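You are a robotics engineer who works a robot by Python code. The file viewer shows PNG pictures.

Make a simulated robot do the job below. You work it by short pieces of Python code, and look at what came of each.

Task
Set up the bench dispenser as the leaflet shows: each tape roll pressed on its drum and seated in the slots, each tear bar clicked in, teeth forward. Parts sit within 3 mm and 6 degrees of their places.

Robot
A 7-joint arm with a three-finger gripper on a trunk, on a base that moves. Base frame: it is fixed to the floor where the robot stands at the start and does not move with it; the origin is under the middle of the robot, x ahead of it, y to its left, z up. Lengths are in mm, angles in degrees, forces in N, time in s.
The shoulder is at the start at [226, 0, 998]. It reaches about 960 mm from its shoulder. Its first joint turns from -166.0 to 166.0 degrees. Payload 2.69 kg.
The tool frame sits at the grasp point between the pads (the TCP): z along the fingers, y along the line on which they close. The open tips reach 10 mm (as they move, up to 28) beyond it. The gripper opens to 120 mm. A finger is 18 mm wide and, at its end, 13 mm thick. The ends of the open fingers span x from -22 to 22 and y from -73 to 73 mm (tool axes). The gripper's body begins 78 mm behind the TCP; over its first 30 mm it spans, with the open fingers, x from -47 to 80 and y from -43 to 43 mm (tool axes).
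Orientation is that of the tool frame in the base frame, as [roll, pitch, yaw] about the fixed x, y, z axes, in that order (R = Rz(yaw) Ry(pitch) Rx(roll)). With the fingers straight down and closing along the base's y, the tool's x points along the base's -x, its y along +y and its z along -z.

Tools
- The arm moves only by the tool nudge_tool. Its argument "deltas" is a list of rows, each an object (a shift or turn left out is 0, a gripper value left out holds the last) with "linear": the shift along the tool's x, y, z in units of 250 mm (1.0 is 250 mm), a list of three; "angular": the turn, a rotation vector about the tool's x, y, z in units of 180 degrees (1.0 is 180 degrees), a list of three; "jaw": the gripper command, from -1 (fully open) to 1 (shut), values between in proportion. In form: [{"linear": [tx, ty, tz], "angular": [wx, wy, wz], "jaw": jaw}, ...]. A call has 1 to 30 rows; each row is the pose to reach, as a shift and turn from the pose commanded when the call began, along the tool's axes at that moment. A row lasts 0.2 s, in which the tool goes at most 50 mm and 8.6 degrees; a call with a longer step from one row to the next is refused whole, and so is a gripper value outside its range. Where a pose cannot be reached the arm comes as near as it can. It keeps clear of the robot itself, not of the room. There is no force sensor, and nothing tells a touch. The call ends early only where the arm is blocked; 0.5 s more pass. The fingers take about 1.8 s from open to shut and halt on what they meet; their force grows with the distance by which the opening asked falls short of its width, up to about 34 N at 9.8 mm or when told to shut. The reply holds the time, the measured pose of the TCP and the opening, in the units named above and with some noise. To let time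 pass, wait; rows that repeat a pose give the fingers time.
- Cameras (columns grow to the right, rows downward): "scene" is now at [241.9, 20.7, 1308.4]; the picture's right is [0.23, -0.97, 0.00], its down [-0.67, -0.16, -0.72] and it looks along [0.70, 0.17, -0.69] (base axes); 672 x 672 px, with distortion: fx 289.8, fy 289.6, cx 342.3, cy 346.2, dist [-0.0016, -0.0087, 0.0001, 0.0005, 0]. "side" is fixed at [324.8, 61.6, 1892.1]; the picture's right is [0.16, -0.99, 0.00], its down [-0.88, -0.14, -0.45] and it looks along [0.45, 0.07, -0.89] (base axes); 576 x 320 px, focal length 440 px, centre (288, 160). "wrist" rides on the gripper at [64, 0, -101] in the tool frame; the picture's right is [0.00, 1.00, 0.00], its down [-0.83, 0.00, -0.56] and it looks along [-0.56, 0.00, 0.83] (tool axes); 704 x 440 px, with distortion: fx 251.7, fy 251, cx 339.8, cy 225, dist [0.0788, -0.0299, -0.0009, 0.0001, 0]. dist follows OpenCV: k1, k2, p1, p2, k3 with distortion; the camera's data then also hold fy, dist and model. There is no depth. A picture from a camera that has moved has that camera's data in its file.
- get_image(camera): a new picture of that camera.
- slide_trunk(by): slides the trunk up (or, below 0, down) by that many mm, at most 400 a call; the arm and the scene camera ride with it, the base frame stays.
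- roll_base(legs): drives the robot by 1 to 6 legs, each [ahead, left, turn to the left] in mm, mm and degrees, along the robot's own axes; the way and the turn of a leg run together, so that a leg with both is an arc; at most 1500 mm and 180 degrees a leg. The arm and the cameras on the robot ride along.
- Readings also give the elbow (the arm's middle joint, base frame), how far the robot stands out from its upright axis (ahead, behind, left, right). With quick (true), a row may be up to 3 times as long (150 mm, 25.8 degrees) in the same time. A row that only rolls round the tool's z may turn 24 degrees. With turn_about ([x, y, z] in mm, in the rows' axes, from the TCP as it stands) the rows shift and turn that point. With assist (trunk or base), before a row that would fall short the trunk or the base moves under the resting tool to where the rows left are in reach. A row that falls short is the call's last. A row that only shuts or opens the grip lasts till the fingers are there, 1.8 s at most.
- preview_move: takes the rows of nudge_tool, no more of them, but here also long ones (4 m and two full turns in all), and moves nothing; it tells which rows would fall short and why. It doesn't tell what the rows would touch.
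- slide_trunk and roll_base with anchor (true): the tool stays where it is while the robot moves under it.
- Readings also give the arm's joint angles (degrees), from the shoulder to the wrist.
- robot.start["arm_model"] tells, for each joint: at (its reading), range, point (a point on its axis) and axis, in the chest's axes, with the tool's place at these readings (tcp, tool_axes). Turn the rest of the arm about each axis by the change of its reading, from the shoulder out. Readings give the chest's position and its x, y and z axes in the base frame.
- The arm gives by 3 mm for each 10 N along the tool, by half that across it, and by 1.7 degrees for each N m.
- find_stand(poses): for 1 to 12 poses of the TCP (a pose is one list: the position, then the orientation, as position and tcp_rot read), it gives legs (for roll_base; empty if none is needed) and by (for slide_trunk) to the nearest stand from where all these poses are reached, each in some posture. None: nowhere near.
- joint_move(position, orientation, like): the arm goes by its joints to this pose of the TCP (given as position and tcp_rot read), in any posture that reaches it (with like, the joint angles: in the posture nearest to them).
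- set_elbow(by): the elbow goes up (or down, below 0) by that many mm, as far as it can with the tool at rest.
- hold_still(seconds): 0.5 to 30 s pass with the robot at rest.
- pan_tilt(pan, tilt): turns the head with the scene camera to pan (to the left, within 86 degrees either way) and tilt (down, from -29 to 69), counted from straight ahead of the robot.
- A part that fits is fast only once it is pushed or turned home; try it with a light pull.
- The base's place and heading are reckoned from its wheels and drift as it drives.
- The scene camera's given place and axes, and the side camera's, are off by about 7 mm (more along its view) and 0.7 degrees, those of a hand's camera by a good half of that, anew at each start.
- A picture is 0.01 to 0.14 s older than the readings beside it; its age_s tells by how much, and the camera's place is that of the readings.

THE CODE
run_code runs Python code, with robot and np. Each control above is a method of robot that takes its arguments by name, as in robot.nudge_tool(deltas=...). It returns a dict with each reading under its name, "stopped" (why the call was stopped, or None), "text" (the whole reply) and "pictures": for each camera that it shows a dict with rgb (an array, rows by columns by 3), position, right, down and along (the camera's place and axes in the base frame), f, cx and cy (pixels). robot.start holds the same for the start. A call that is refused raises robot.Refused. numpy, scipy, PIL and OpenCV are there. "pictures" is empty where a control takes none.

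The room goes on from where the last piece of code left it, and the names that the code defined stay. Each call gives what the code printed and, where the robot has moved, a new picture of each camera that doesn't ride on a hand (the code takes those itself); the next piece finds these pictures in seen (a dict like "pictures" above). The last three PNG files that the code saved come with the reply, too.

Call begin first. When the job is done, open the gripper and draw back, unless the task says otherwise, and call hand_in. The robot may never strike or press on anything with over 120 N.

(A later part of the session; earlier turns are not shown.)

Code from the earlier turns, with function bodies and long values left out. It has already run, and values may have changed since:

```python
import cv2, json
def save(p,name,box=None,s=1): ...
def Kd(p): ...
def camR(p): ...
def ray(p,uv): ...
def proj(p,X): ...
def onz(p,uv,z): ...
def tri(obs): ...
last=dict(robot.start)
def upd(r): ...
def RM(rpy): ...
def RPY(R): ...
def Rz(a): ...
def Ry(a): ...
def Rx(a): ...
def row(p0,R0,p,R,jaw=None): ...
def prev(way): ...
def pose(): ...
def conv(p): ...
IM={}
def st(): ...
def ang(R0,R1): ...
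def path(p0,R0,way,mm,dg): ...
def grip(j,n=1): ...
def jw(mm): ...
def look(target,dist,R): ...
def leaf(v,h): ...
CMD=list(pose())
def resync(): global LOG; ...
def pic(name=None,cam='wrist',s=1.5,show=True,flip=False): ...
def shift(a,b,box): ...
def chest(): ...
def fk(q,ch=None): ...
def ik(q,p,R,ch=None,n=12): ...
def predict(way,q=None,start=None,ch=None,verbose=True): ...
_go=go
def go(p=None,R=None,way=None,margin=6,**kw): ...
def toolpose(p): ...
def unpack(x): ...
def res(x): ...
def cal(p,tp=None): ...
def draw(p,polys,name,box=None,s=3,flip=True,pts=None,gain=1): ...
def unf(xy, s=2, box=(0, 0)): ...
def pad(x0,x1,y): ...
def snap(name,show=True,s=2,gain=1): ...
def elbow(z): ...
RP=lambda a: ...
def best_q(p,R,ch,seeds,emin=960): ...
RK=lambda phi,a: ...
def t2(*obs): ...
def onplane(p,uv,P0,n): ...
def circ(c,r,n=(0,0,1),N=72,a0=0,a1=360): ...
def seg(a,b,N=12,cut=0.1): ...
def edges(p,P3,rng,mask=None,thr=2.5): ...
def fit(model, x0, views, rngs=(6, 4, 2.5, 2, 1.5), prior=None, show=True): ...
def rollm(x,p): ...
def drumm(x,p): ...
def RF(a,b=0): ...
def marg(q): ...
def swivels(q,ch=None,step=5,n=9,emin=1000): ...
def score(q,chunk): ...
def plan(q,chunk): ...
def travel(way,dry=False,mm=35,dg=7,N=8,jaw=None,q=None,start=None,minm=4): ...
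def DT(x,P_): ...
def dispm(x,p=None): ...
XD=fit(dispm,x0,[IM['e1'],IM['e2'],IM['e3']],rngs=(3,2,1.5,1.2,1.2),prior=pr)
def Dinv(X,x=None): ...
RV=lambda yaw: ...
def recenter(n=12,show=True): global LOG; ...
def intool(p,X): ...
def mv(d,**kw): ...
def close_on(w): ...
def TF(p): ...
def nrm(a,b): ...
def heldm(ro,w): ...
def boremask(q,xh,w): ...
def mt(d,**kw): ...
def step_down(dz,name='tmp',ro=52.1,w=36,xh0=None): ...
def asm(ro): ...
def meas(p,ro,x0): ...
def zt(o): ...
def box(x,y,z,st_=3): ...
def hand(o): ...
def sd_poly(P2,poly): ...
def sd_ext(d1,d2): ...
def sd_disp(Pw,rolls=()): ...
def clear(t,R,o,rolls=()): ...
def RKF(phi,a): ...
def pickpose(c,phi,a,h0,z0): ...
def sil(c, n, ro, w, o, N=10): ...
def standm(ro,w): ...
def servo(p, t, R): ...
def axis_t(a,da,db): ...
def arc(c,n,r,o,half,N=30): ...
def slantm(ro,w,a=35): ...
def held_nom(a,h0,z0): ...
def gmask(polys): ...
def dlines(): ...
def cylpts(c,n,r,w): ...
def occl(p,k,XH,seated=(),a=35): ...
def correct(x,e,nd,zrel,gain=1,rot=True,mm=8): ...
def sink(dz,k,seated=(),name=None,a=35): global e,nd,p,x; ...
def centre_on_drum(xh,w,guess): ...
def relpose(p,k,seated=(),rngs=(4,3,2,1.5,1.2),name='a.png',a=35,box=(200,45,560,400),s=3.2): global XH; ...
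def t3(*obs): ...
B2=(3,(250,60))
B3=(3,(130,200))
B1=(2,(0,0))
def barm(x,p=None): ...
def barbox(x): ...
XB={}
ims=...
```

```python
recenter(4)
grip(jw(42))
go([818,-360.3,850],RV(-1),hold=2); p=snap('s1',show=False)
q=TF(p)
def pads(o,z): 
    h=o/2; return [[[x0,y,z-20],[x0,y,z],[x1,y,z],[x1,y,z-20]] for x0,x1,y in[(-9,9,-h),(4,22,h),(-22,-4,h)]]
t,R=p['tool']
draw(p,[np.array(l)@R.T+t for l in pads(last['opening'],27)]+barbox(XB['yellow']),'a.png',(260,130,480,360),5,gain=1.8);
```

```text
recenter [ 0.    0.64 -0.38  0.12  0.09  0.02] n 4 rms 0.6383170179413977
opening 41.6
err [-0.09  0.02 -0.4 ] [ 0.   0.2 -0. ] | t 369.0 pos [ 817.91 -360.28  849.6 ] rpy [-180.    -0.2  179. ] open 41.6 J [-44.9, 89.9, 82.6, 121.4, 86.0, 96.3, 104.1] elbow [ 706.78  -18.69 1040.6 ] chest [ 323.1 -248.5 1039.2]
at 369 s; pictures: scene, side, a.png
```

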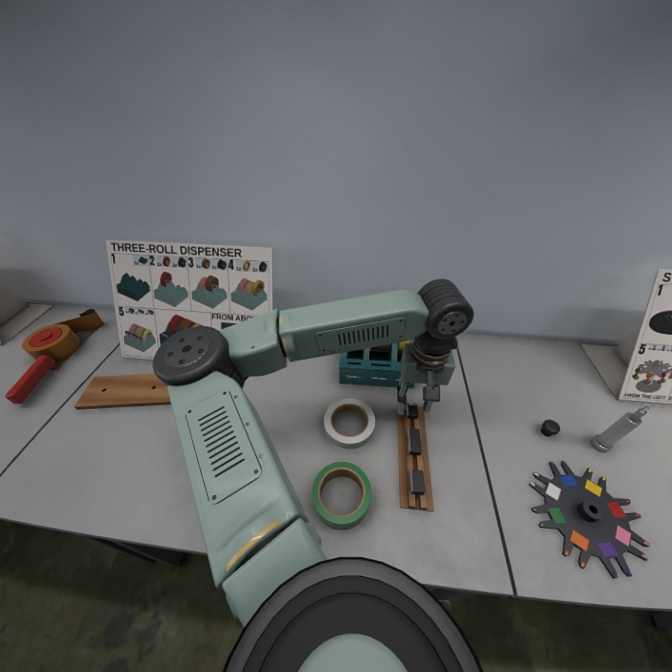

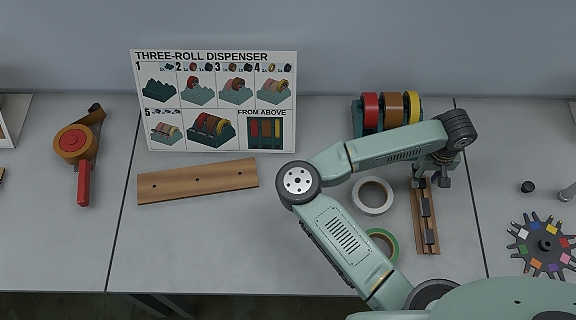

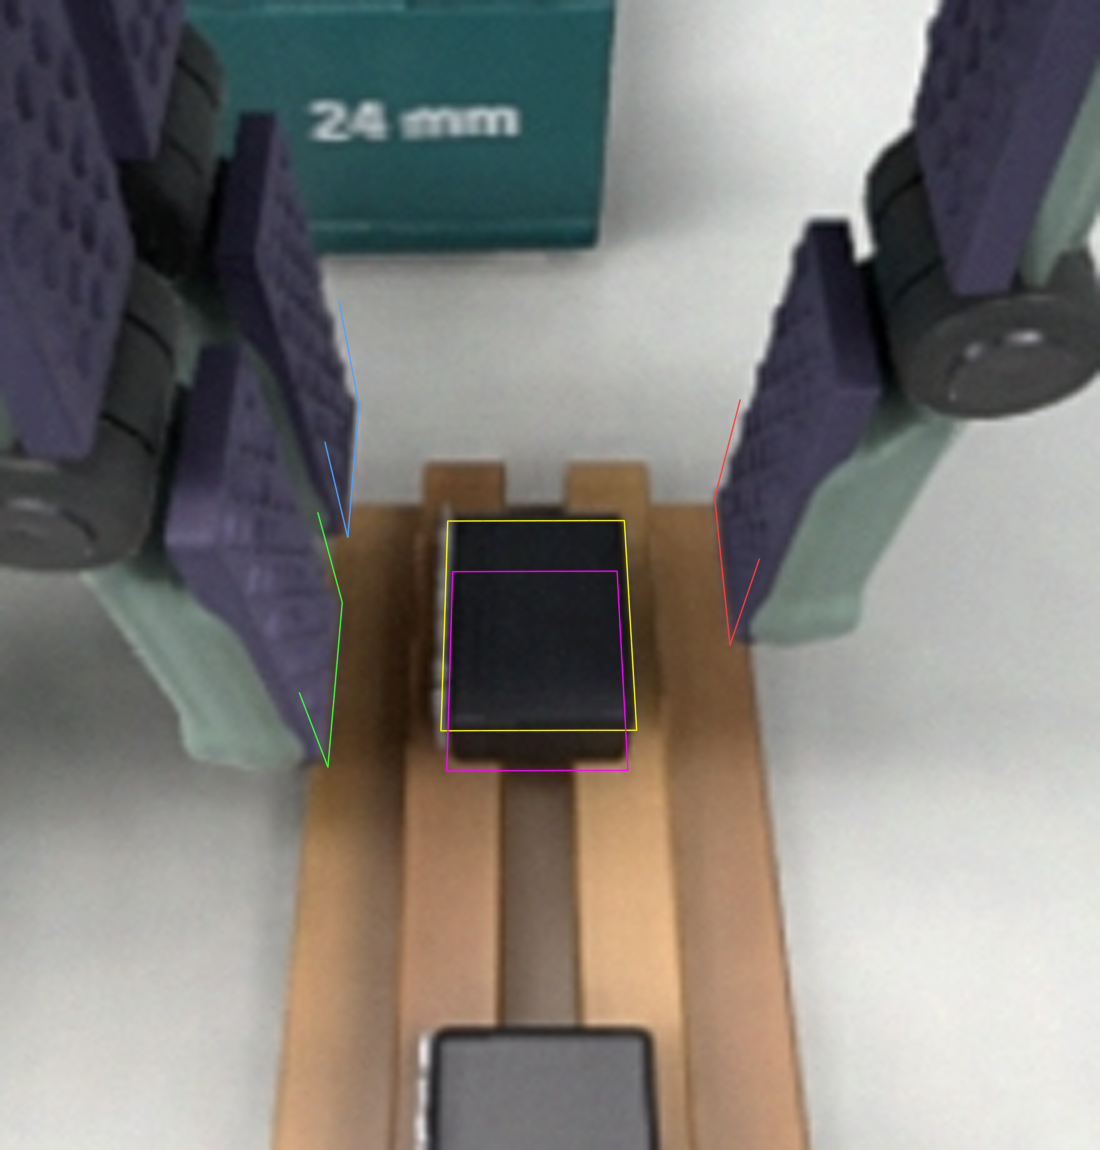

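```python
FULL=np.full((440,704),255,np.uint8)
def bar_rack_fit(p,k):
    p['mask']=FULL; x0=XB[k].copy(); x0[2]=810
    def m(x,p=None): return barm(np.r_[x[:4],x0[4],22])
    x=fit(m,x0[:4],[p],rngs=(4,3,2,1.5,1.2),prior=[3,3,0.2,0.3]); return x
def pick_bar(k):
    p=snap('s2',show=False); x=bar_rack_fit(p,k); d=x[:3]-p['tool'][0]; print('d',d)
    mv([d[0],d[1]+0.4,d[2]+27],mm=8,hold=2)
    p=snap('s2',show=False); x=bar_rack_fit(p,k); d=x[:3]-p['tool'][0]; print('d',d)
    mv([d[0]*0.7,(d[1]+0.4)*0.7,d[2]+15.8],mm=4,hold=2)
    p=snap('s3',show=False); a=draw(p,barbox(np.r_[x,XB[k][4:]])[:1],None,(290,160,450,350),4,gain=2)
    for o in (30,24,20,12): upd(robot.nudge_tool(deltas=[{'jaw':jw(o)}]))
    grip(1)
    p=snap('s4',show=False); b=draw(p,[],None,(290,160,450,350),4,gain=2)
    mv([0,0,18],mm=4,hold=1); mv([0,0,50],mm=15,hold=2)
    p=snap('s5',show=False); c=draw(p,[],None,(290,160,450,350),4,gain=2)
    save(np.hstack([a,b,c]),'a.png'); return p
p=pick_bar('yellow')
```

```text
fit [ 818.91 -360.56  810.     -0.81] n 33 med 0.17
d [  0.38  -0.33 -39.3 ]
err [ 0.75 -1.26 -2.2 ] [-0.1  0.1  0. ] | t 369.8 pos [ 819.14 -361.49  835.5 ] rpy [-179.9   -0.1  179. ] open 41.6 J [-45.0, 89.1, 84.2, 121.6, 87.5, 95.4, 104.1] elbow [ 703.43  -19.38 1037.3 ] chest [ 323.1 -248.5 1039.3]
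fit [ 818.41 -361.17  809.99   -0.81] n 31 med 0.14
d [ -0.66  -0.12 -25.71]
err [ 0.11 -0.77 -0.29] [ 0.   0.1 -0. ] | t 370.9 pos [ 818.03 -360.81  827.5 ] rpy [180.   -0.1 179. ] open 41.6 J [-45.2, 88.5, 85.4, 121.8, 88.7, 94.7, 104.2] elbow [ 702.27  -18.39 1033.1 ] chest [ 323.   -248.49 1039.3 ]
opening 22.6
err [ 0.54  0.68 -0.09] [ 0.   0.1 -0. ] | t 375.0 pos [ 818.46 -359.36  845.7 ] rpy [180.   -0.1 179. ] open 22.6 J [-45.1, 89.8, 83.2, 121.6, 86.4, 95.9, 104.1] elbow [ 701.17  -20.24 1042.7 ] chest [ 323.   -248.49 1039.3 ]
err [ 0.57 -1.05  0.51] [ 0.   0.1 -0. ] | t 376.4 pos [ 818.49 -361.09  896.3 ] rpy [180.   -0.1 179. ] open 22.6 J [-45.1, 97.0, 78.5, 119.8, 78.0, 96.4, 104.7] elbow [ 702.78  -20.29 1084.1 ] chest [ 323.89 -248.02 1032.3 ]
at 376 s; pictures: scene, side, a.png
```

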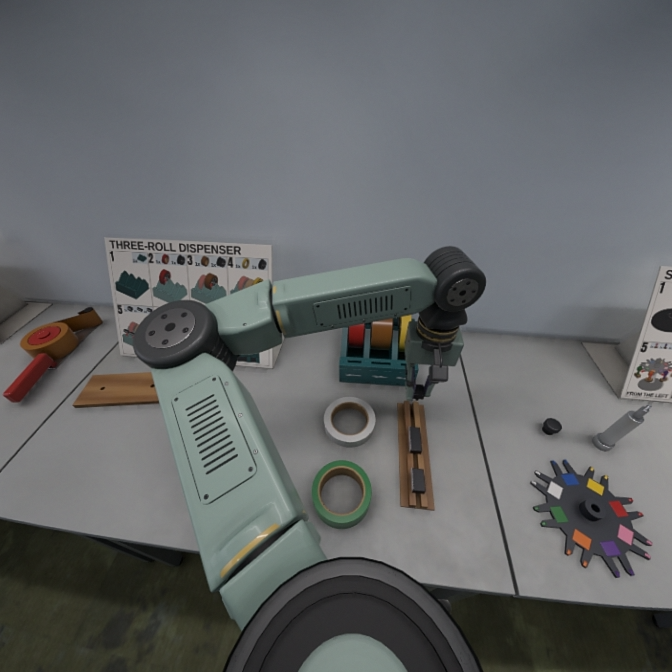

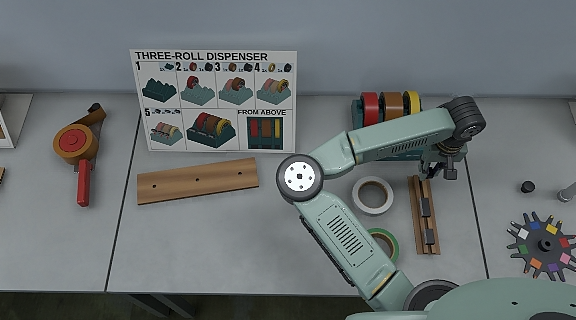

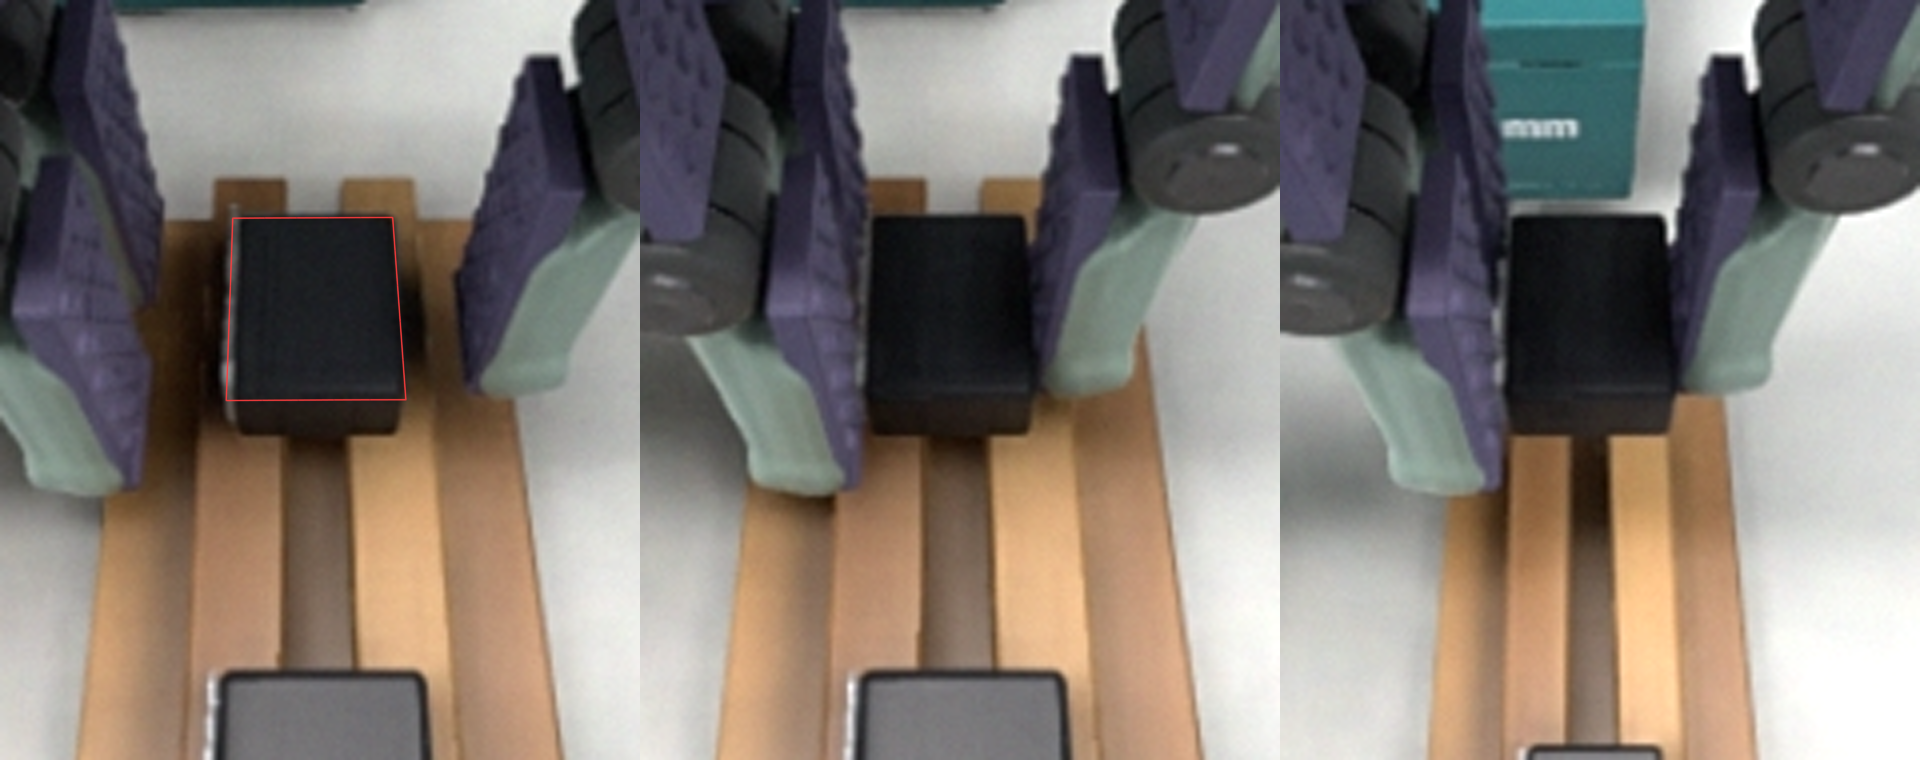

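```python
PK={'yellow':(-61.9,21.0,28),'brown':(-5.75,45.0,52),'red':(56.0,33.0,40)}
def above_pocket(k,z=905):
    c=DT(XD,[-111.1,PK[k][0],0]); R=RV(90+XD[3])
    travel([([c[0]-70,c[1],925],RV(60)),([c[0]-30,c[1],920],R),([c[0],c[1],z],R)])
above_pocket('yellow')
p=snap('t1',gain=1.8)
draw(p,[],'a.png',(280,60,460,380),3.5,gain=2.2);
```

```text
err [ 1.11 -0.69 -0.9 ] [ 0.   -0.   -0.13] | t 380.8 pos [ 913.86 -347.03  904.1 ] rpy [180.    0.  -89.8] open 22.6 J [-41.1, 105.1, 86.6, 101.4, 74.6, 90.3, 28.8] elbow [ 709.4   -46.24 1127.4 ] chest [ 323.79 -248.01 1032.3 ]
at 381 s; pictures: scene, side, t1.png, a.png
```

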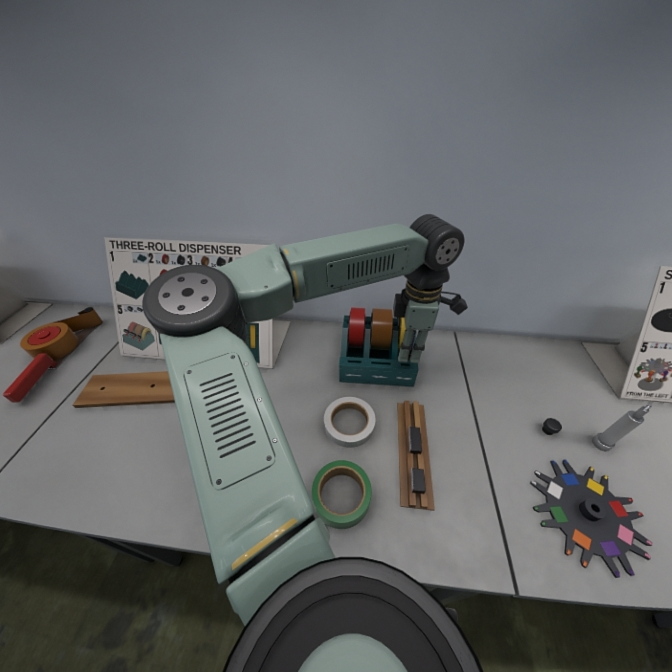

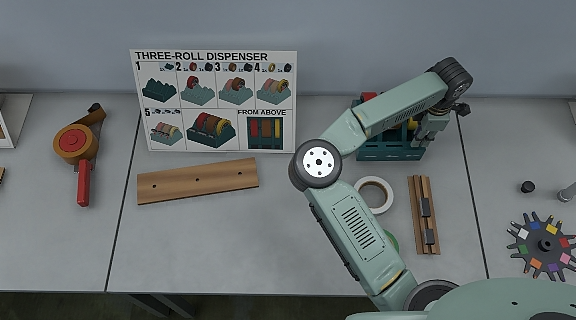

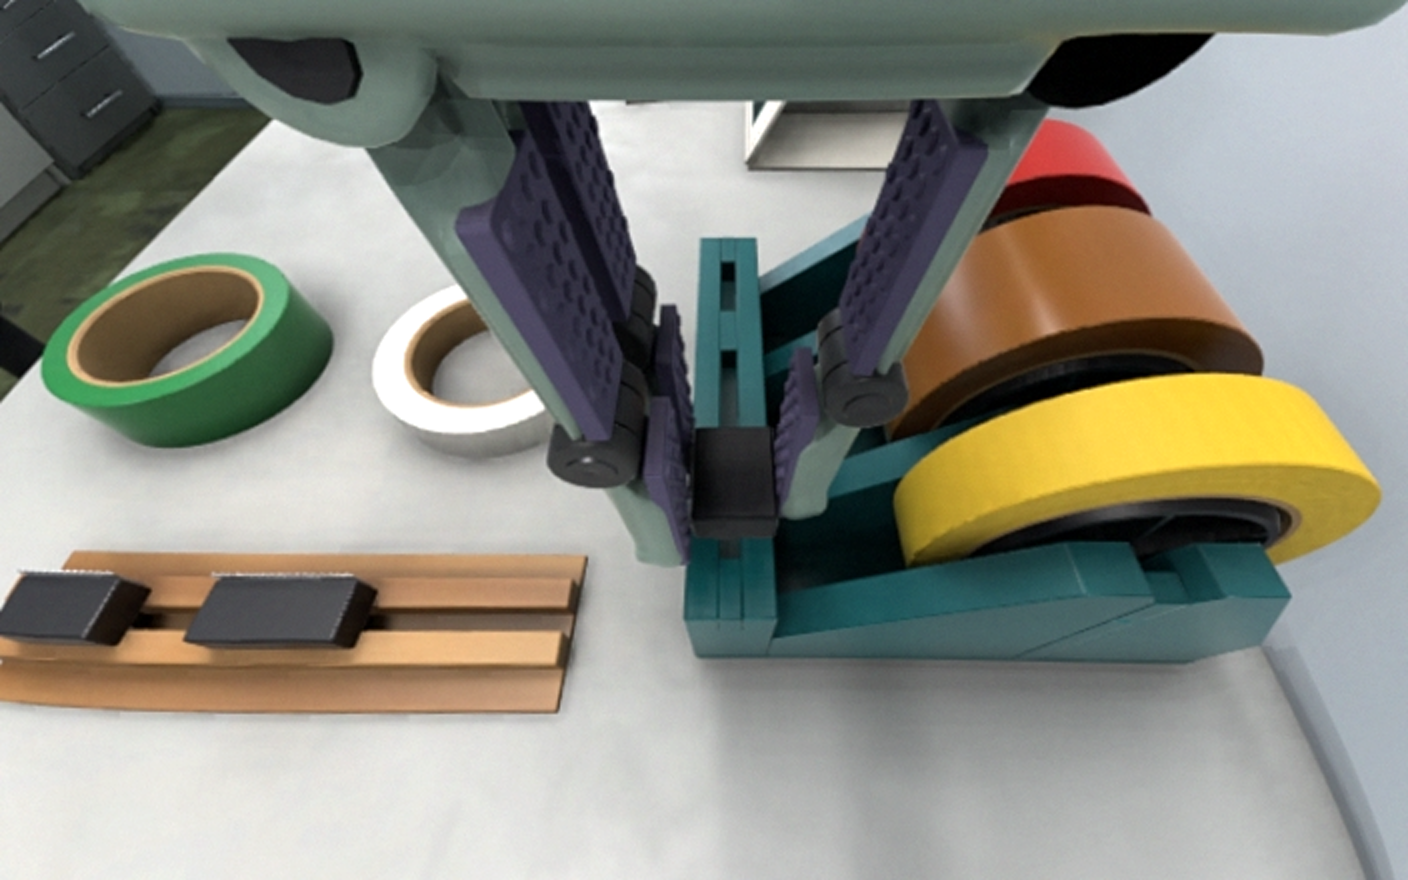

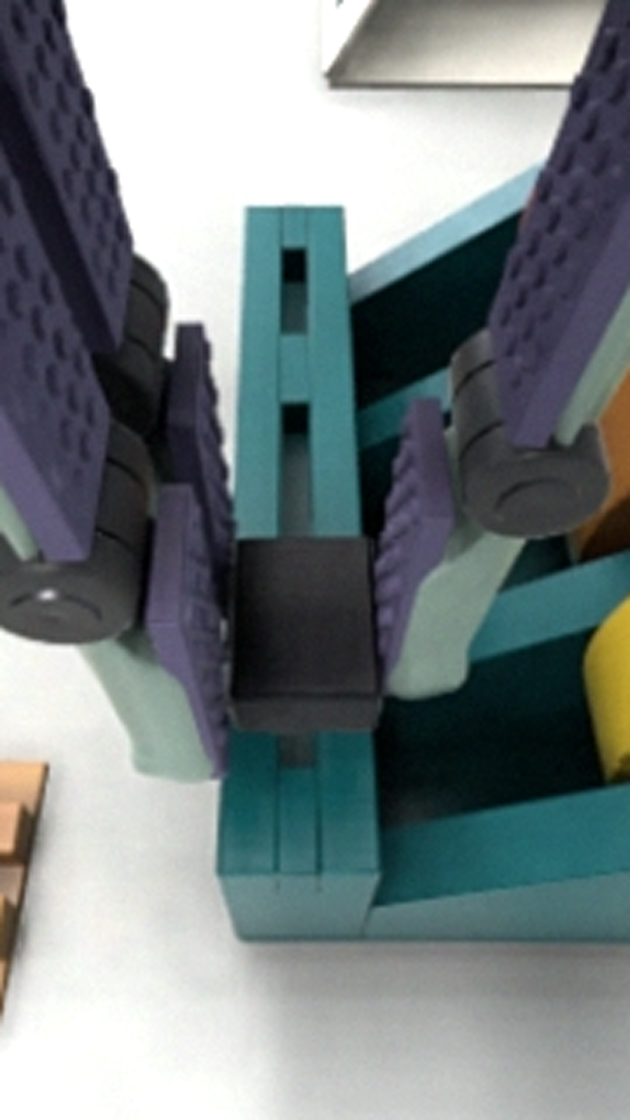

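```python
PK={'yellow':(-62.0,20.8,28),'brown':(-6.0,44.8,52),'red':(56.0,32.8,40)}
ZF=-28.7; XP=-110.9
def blines():
    L=[seg([XP-14,-91,ZF],[XP-14,91,ZF],50,0.02),seg([XP+14,-91,ZF],[XP+14,91,ZF],50,0.02),seg([XP-14,-91,ZF],[XP+14,-91,ZF],12),seg([XP-14,91,ZF],[XP+14,91,ZF],10)]
    for y,l,_ in PK.values():
        for s in(1,-1):
            L.append(seg([XP+s*3.6,y-l/2,ZF],[XP+s*3.6,y+l/2,ZF],int(l/3),0.1))
            L.append(seg([XP-3.6,y+s*l/2,ZF],[XP+3.6,y+s*l/2,ZF],5,0.3))
    return L
BL=blines()
def heldbar(L):
    def m(x,p=None):
        Rr=Rz(x[3]);c=np.array(x[:3]);h=L/2-0.15;D=x[4]/2
        Ls=[seg([-h,-D,0.3],[-h,D,0.3],12,0.15),seg([h,-D,13.7],[h,D,13.7],12,0.15),seg([-h,-D,0.5],[h,-D,0.5],14,0.08),seg([-h,D,0.5],[h,D,0.5],14,0.08)]
        return [l@Rr.T+c for l in Ls]
    return m
MASKB=gmask([[(0,0),(1408,0),(1408,45),(1050,110),(915,360),(915,420),(860,440),(835,525),(770,530),(768,400),(795,335),(900,108),(600,108),(665,280),(702,400),(695,575),(630,575),(540,470),(350,150),(0,100)]])
def relbar(p,k,HB,placed=(),name='a.png',rngs=(4,3,2,1.5,1.2)):
    y,l,L=PK[k]; t,R=p['tool']; m=MASKB.copy()
    def hull(P_): cv2.fillPoly(m,[cv2.convexHull(np.round(proj(p,P_)).astype(np.int32))],0)
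    hull(box((-L/2-2,L/2+2),(-13,13),(-2,16),50)@R.T+t+R@HB[:3])
    for s_ in placed: hull(DT(XD,box((XP-14,XP+13),(PK[s_][0]-PK[s_][2]/2-3,PK[s_][0]+PK[s_][2]/2+3),(ZF,ZF+19),60)))
    p['mask']=m
    x=fit(lambda x,p:[DT(x,l) for l in BL],XD[:4],[p],rngs=rngs,prior=[2,2,0.7,0.5],show=False)
    c=Dinv(t+R@(HB[:3]+[0,0,14]),x)-[XP,y,ZF]; ax=(R@Rz(HB[3])@[1,0,0])@Rz(x[3]); yaw=np.degrees(np.arctan2(ax[0],-ax[1]))
    print('block',x,len(fit.pts[0]),'| bar bottom rel. pocket',c,'yaw %.2f'%yaw,'tool-cmd',t-CMD[0])
    if name: draw(p,[DT(x,l) for l in BL]+[t+l@R.T for l in heldbar(L)(HB)],name,(310,60,430,380),4,gain=2.2)
    return x,c,yaw
def fitheld(p,k,z=17.3,x0=None):
    q=TF(p); q['mask']=FULL
    return fit(heldbar(PK[k][2]),[0,-0.4,z,0,21.8] if x0 is None else x0,[q],rngs=(3,2,1.5,1.2),prior=[2,2,0.1,0.3,0.5])
HB=fitheld(IM['s5'],'yellow'); HB2=fitheld(p,'yellow')
x,c,yaw=relbar(p,'yellow',HB)
draw(TF(IM['s5']),heldbar(28)(HB),'b.png',(335,200,400,280),12,gain=3);
```

```text
fit [ 0.15 -0.28 17.3  -0.01 21.33] n 47 med 0.11
fit [-0.27 -0.35 17.31  0.01 21.36] n 56 med 0.17
block [1023.72 -282.96  873.85    0.17] 146 | bar bottom rel. pocket [ 1.1  -1.73 27.94] yaw 0.01 tool-cmd [ 1.06 -0.58 -0.61]
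at 381 s; pictures: a.png, b.png
```

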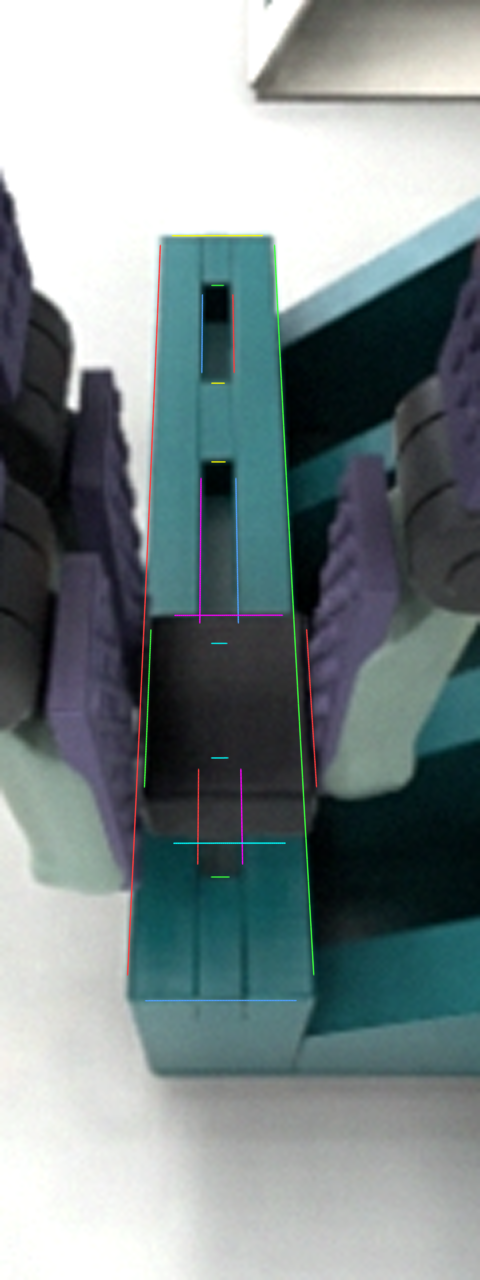

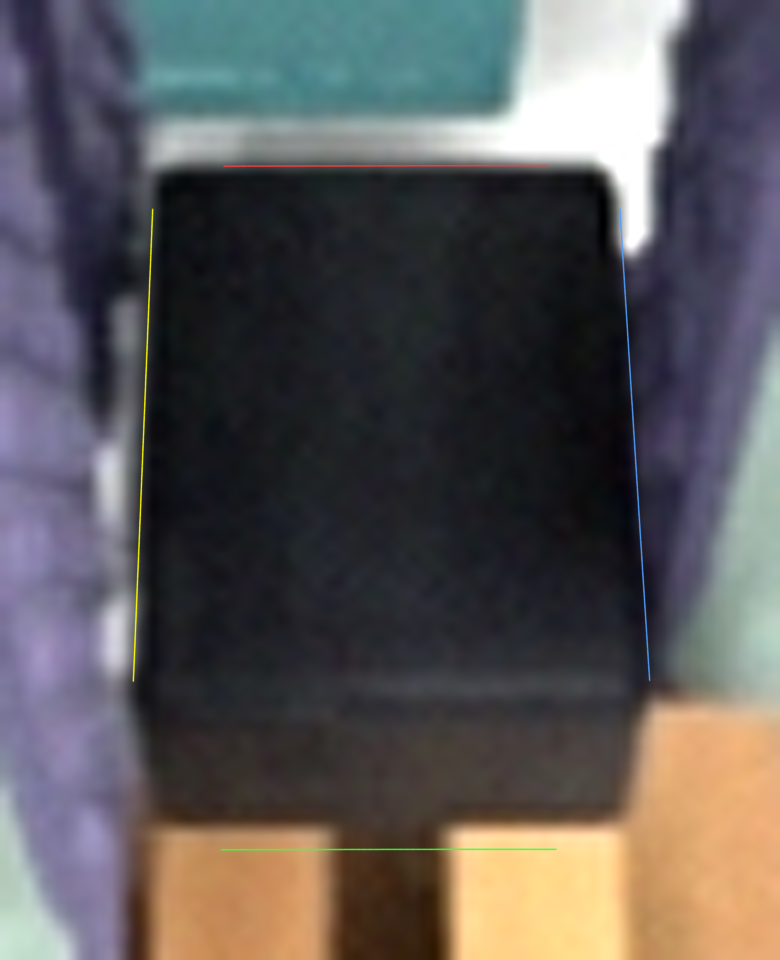

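```python
PK={'yellow':(-62.0,20.8,27),'brown':(-6.0,44.8,51),'red':(56.0,32.8,39)}
def fitheld(p,k,z=17.3):
    q=TF(p); q['mask']=FULL
    def m(x,p=None): return heldbar(x[5])(x)
    return fit(m,[0,-0.3,z,0,21.3,PK[k][2]],[q],rngs=(3,2,1.5,1.2),prior=[2,2,0.1,0.3,0.5,1.0])
HB=fitheld(IM['s5'],'yellow'); HB2=fitheld(p,'yellow'); HB=(HB+HB2)/2
x,c,yaw=relbar(p,'yellow',HB,name=None)
def bcorr(x,c,yaw,zrel,gain=1,mm=4,rot=False):
    d=Rz(x[3])@np.array([-c[0]*gain,-c[1]*gain,zrel-c[2]])
    go(CMD[0]+d,Rz(-yaw*gain if rot else 0)@CMD[1],mm=mm,hold=2,log=False,quiet=True)
bcorr(x,c,yaw,20); p=snap('t2',show=False); x,c,yaw=relbar(p,'yellow',HB,name=None)
bcorr(x,c,yaw,15.5,gain=0.8); p=snap('t3',show=False); x,c,yaw=relbar(p,'yellow',HB)
```

```text
fit [-0.34 -0.27 17.3  -0.01 21.28 26.97] n 58 med 0.06
fit [-0.32 -0.35 17.3  -0.   21.32 27.55] n 57 med 0.12
block [1023.73 -282.96  873.85    0.18] 149 | bar bottom rel. pocket [ 1.12 -1.25 27.94] yaw 0.00 tool-cmd [ 1.06 -0.58 -0.61]
block [1023.2  -283.01  873.96    0.16] 148 | bar bottom rel. pocket [ 0.01  0.35 20.05] yaw -0.01 tool-cmd [ 0.57 -0.28 -0.45]
block [1023.39 -283.44  873.44    0.19] 147 | bar bottom rel. pocket [ 0.01 -0.79 15.57] yaw 0.01 tool-cmd [ 0.77 -1.57 -0.9 ]
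at 383 s; pictures: scene, side, a.png
```

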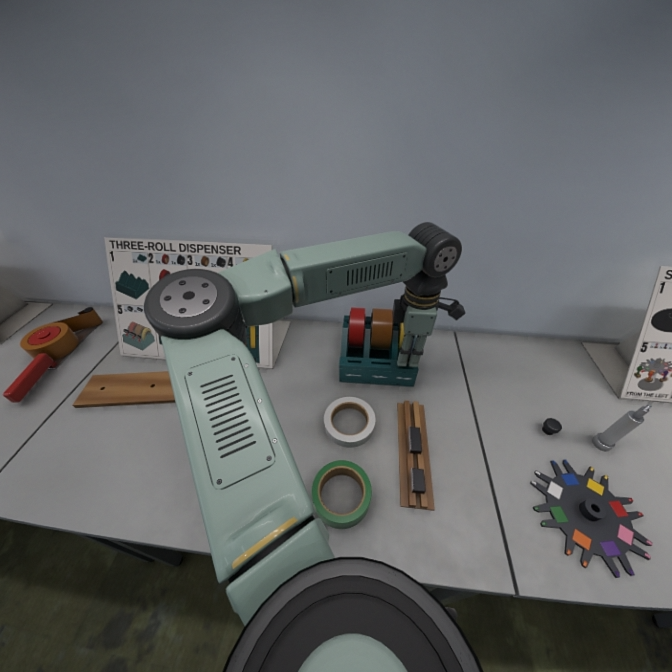

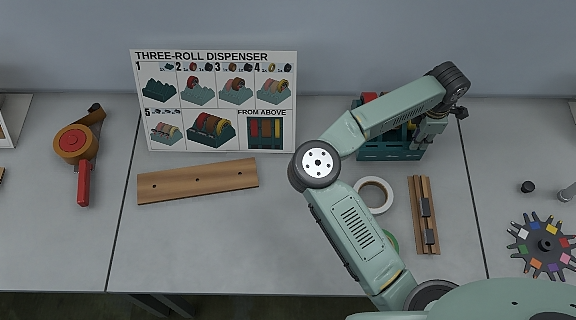

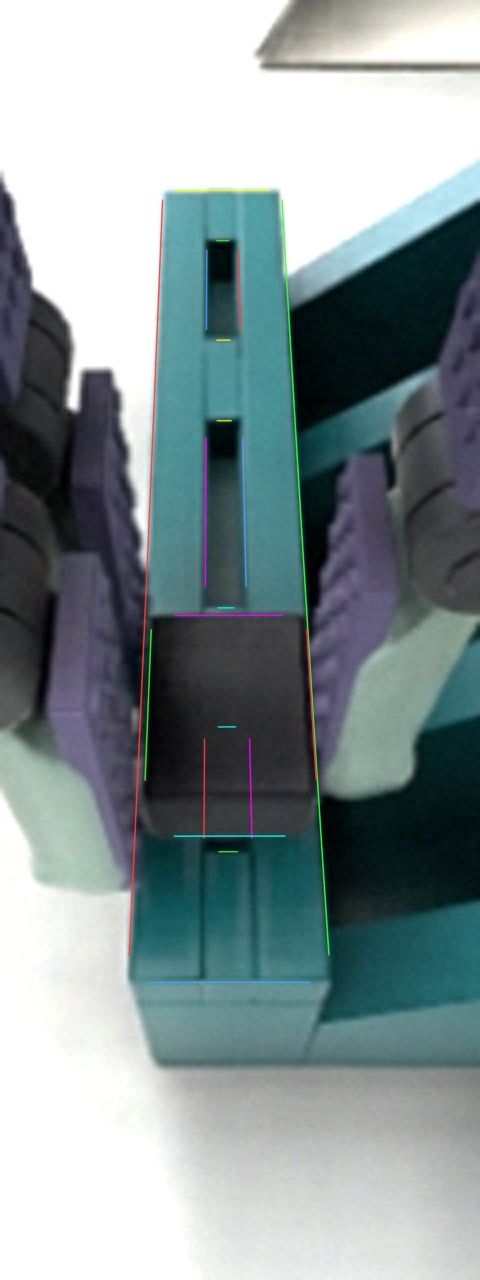

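```python
bcorr(x,c,yaw,14,gain=0.8); p=snap('t4',show=False); x,c,yaw=relbar(p,'yellow',HB,name=None)
def bsink(dz,k,placed=(),dx=0,dy=0,name=None):
    global x,c,yaw,p
    _go(CMD[0]+[dx,dy,-dz],CMD[1],mm=2,hold=2,log=False,quiet=True); p=snap('t5',show=False)
    print('cmd %.1f'%CMD[0][2],end=' '); x,c,yaw=relbar(p,k,HB,placed,name=name)
z_start=(CMD[0][2],c[2])
for i in range(5):
    bsink(2,'yellow',dx=-c[0]*0.5,dy=-c[1]*0.5,name='a.png')
    lag=(z_start[0]-CMD[0][2])-(z_start[1]-c[2])
    if lag>1.8: print('lag',lag); break
```

```text
block [1023.5  -282.6   874.32    0.18] 148 | bar bottom rel. pocket [-0.08  0.31 14.44] yaw -0.04 tool-cmd [ 0.8  -0.24  0.42]
cmd 888.9 block [1023.08 -282.89  874.04    0.23] 147 | bar bottom rel. pocket [-0.05  0.32 12.23] yaw -0.02 tool-cmd [ 0.43 -0.47 -0.07]
cmd 886.9 block [1023.5  -283.08  874.18    0.18] 148 | bar bottom rel. pocket [ 0.05 -0.1   9.5 ] yaw -0.00 tool-cmd [ 0.88 -0.84 -0.66]
cmd 884.9 block [1022.92 -282.45  874.39    0.22] 154 | bar bottom rel. pocket [-0.02 -0.18  8.53] yaw -0.03 tool-cmd [ 0.31 -0.39  0.58]
cmd 882.9 block [1022.9  -282.74  874.37    0.23] 155 | bar bottom rel. pocket [ 0.12 -0.18  6.14] yaw 0.01 tool-cmd [ 0.38 -0.8   0.18]
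cmd 880.9 block [1022.57 -282.22  873.82    0.16] 154 | bar bottom rel. pocket [ 0.21 -0.04  4.26] yaw 0.01 tool-cmd [ 0.14 -0.12 -0.26]
at 388 s; pictures: scene, side, a.png
```

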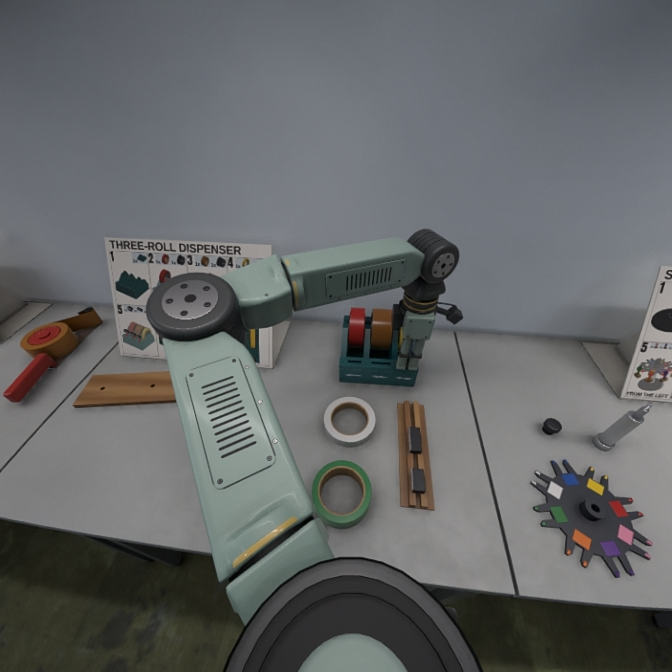

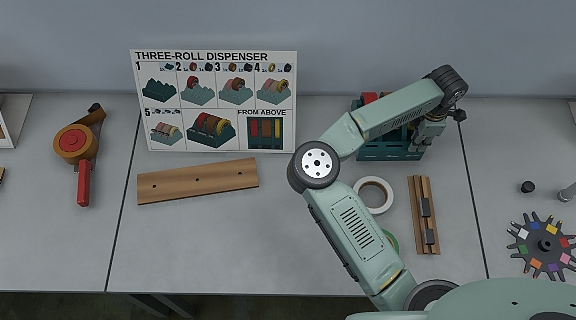

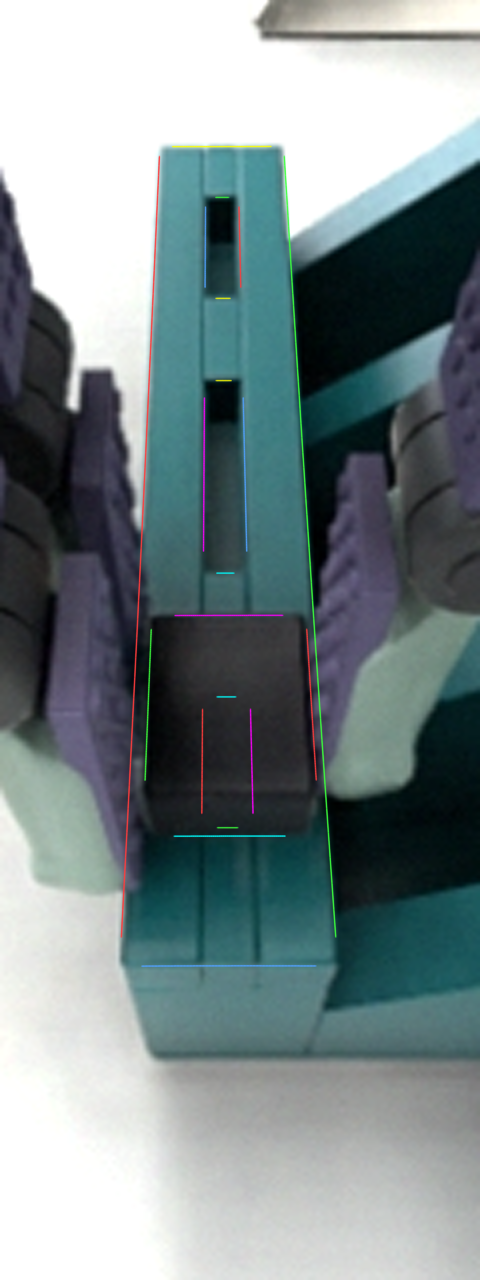

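```python
for i in range(6):
    bsink(2,'yellow',name='a.png'); h=fitheld(p,'yellow')
    if (p['tool'][0]-CMD[0])[2]>7: break
```

```text
cmd 878.9 block [1024.03 -282.33  874.59    0.12] 154 | bar bottom rel. pocket [ 0.22 -0.17  2.11] yaw 0.04 tool-cmd [ 1.52 -0.29  0.36]
fit [-0.45 -0.34 17.3  -0.01 21.33 27.22] n 58 med 0.1
cmd 876.9 block [1022.23 -282.83  874.5     0.19] 155 | bar bottom rel. pocket [-0.03 -0.32  0.74] yaw 0.01 tool-cmd [-0.38 -1.02  0.9 ]
fit [-0.44 -0.34 17.3   0.   21.35 27.18] n 58 med 0.15
cmd 874.9 block [1022.24 -282.9   874.55    0.19] 155 | bar bottom rel. pocket [-0.02 -0.3   0.69] yaw 0.02 tool-cmd [-0.42 -1.05  2.89]
fit [-0.43 -0.34 17.3  -0.   21.34 27.19] n 58 med 0.11
cmd 872.9 block [1023.33 -283.25  874.53    0.13] 155 | bar bottom rel. pocket [ 0.   -0.28  0.61] yaw 0.03 tool-cmd [ 0.57 -1.28  4.81]
fit [-0.45 -0.35 17.3  -0.   21.33 27.24] n 58 med 0.1
cmd 870.9 block [1023.3  -283.26  874.49    0.11] 155 | bar bottom rel. pocket [ 0.02 -0.29  0.65] yaw 0.05 tool-cmd [ 0.51 -1.27  6.8 ]
fit [-0.46 -0.34 17.3   0.   21.36 27.23] n 58 med 0.12
cmd 868.9 block [1023.45 -283.75  874.65    0.11] 155 | bar bottom rel. pocket [ 0.03 -0.29  0.65] yaw 0.06 tool-cmd [ 0.58 -1.75  8.96]
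fit [-0.47 -0.35 17.3  -0.   21.37 27.28] n 58 med 0.12
at 392 s; pictures: scene, side, a.png
```

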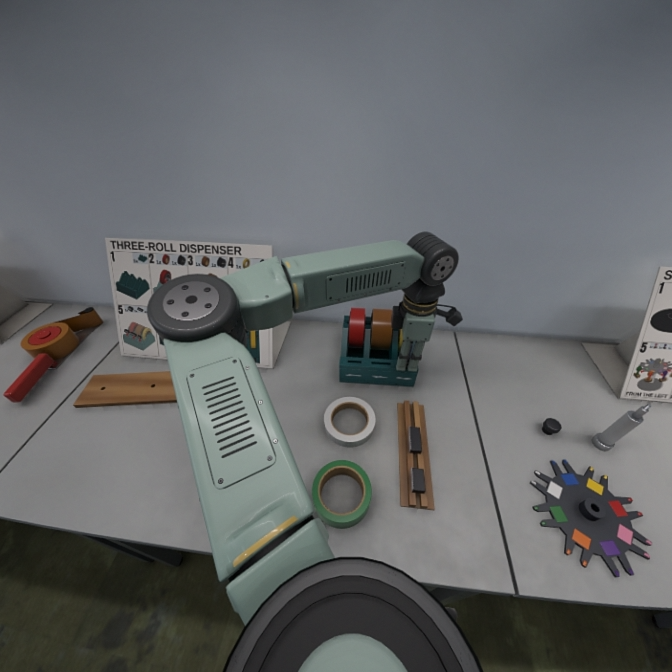

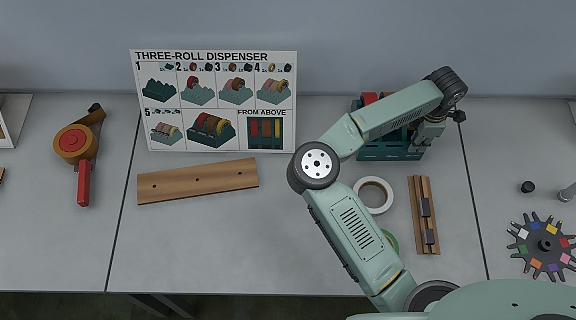

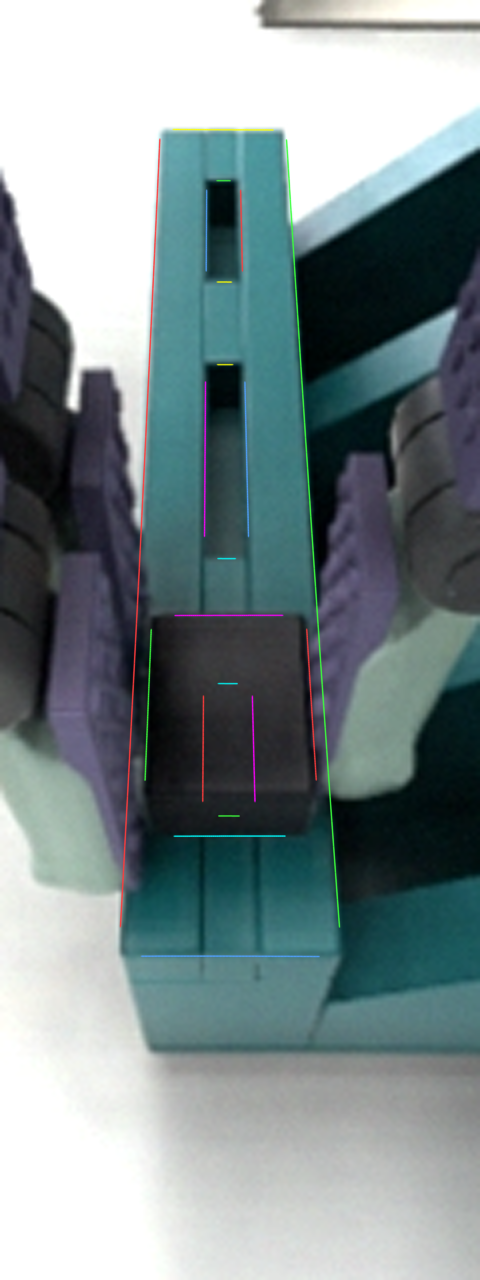

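```python
bsink(-8.7,'yellow'); bsink(-1,'yellow'); bsink(-0.8,'yellow'); h=fitheld(p,'yellow')
```

```text
cmd 877.6 block [1023.17 -283.35  874.03    0.12] 156 | bar bottom rel. pocket [ 0.01 -0.24  0.59] yaw 0.04 tool-cmd [ 0.43 -1.3  -0.42]
cmd 878.6 block [1023.1  -283.22  874.03    0.16] 156 | bar bottom rel. pocket [ 0.01 -0.26  0.61] yaw 0.01 tool-cmd [ 0.42 -1.24 -1.4 ]
cmd 879.4 block [1023.2  -283.29  873.93    0.13] 154 | bar bottom rel. pocket [-0.   -0.31  0.69] yaw 0.03 tool-cmd [ 0.51 -1.32 -2.22]
fit [-0.44 -0.34 17.3  -0.   21.35 27.19] n 58 med 0.13
at 395 s; pictures: scene, side
```

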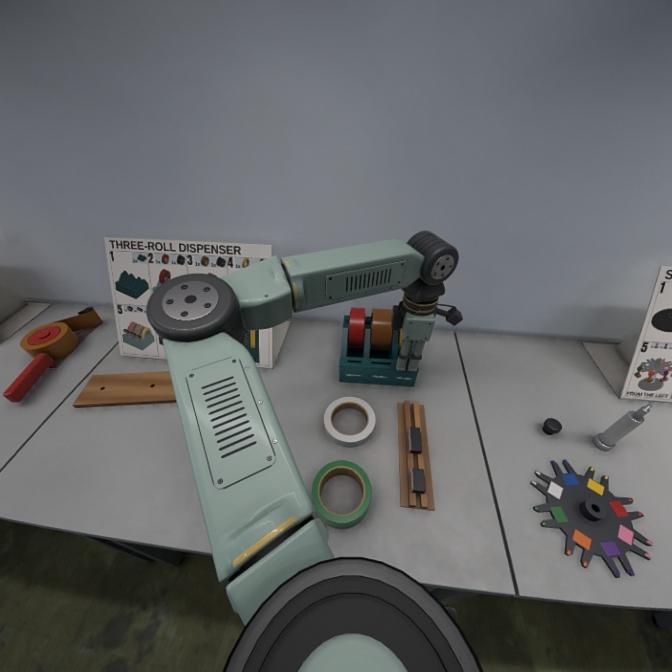

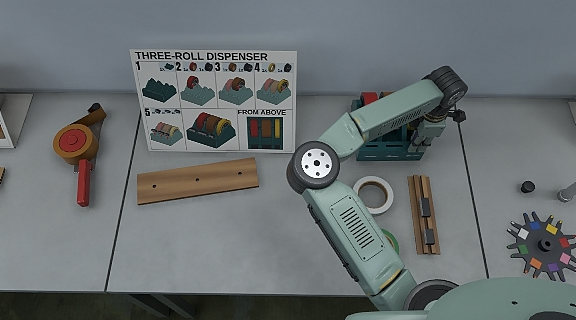

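```python
bsink(2.2,'yellow')
grip(jw(28)); grip(jw(42))
mv([0,0,45],mm=15,hold=2); p=snap('t6',show=False); draw(p,[],'b.png',(250,60,520,380),3,gain=1.8)
travel([([830,-355,915],RV(60)),([748.6,-359.6,880],RV(-1)),([748.6,-359.6,850],RV(-1))]); recenter(3)
p=pick_bar('brown')
```

```text
cmd 877.2 block [1023.2  -283.3   874.05    0.11] 155 | bar bottom rel. pocket [ 0.01 -0.25  0.59] yaw 0.05 tool-cmd [ 0.47 -1.27  0.01]
opening 27.6
opening 41.5
err [ 1.72 -1.81 -1.14] [-0.1  -0.1  -0.23] | t 398.5 pos [ 913.32 -346.64  921.1 ] rpy [-179.9   -0.1  -89.9] open 41.5 J [-41.3, 106.4, 85.1, 100.7, 73.0, 91.5, 29.3] elbow [ 709.15  -48.43 1137.8 ] chest [ 323.9  -247.31 1032.5 ]
err [-0.19  0.3   0.5 ] [ 0.1 -0.  -0. ] | t 402.9 pos [ 748.41 -359.3   850.5 ] rpy [179.9   0.  179. ] open 41.5 J [-48.6, 94.8, 82.6, 133.7, 81.4, 92.1, 95.2] elbow [ 686.51   -4.75 1067.7 ] chest [ 323.88 -247.41 1032.6 ]
recenter [ 0.48 -0.19 -0.15  0.01  0.01 -0.14] n 3 rms 0.6866157468970087
fit [ 749.59 -359.37  809.98   -0.96] n 34 med 0.21
d [  0.64  -0.2  -40.51]
err [ 0.67 -0.63  0.76] [ 0.09 -0.01  0.14] | t 403.8 pos [ 750.39 -360.22  837.1 ] rpy [179.9   0.  179. ] open 41.5 J [-48.5, 94.0, 84.6, 133.8, 83.4, 91.2, 95.3] elbow [ 687.5    -2.99 1058.7 ] chest [ 323.88 -247.41 1032.6 ]
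fit [ 749.56 -359.54  809.99   -0.91] n 33 med 0.21
d [ -0.26  -0.1  -26.61]
err [-0.08 -1.   -0.54] [0.09 0.09 0.14] | t 404.9 pos [ 749.45 -360.38  825.  ] rpy [179.9  -0.1 179. ] open 41.5 J [-48.7, 93.3, 86.3, 134.1, 85.0, 90.5, 95.3] elbow [ 687.45   -0.75 1054.1 ] chest [ 323.78 -247.4  1032.6 ]
opening 22.7
err [-0.59  0.91  0.46] [ 0.09 -0.01  0.14] | t 409.6 pos [ 748.94 -358.47  844.  ] rpy [179.9   0.  179. ] open 22.7 J [-48.7, 94.5, 83.6, 133.8, 82.3, 91.6, 95.3] elbow [ 686.93   -5.93 1061.4 ] chest [ 323.88 -247.41 1032.5 ]
err [-0.57  0.4  -0.34] [ 0.09 -0.01  0.14] | t 410.8 pos [ 748.96 -358.98  893.2 ] rpy [179.9   0.  179. ] open 22.7 J [-48.6, 97.8, 76.3, 132.1, 74.9, 94.9, 95.7] elbow [ 686.56   -6.99 1088.8 ] chest [ 323.88 -247.41 1032.5 ]
at 411 s; pictures: scene, side, b.png, a.png
```

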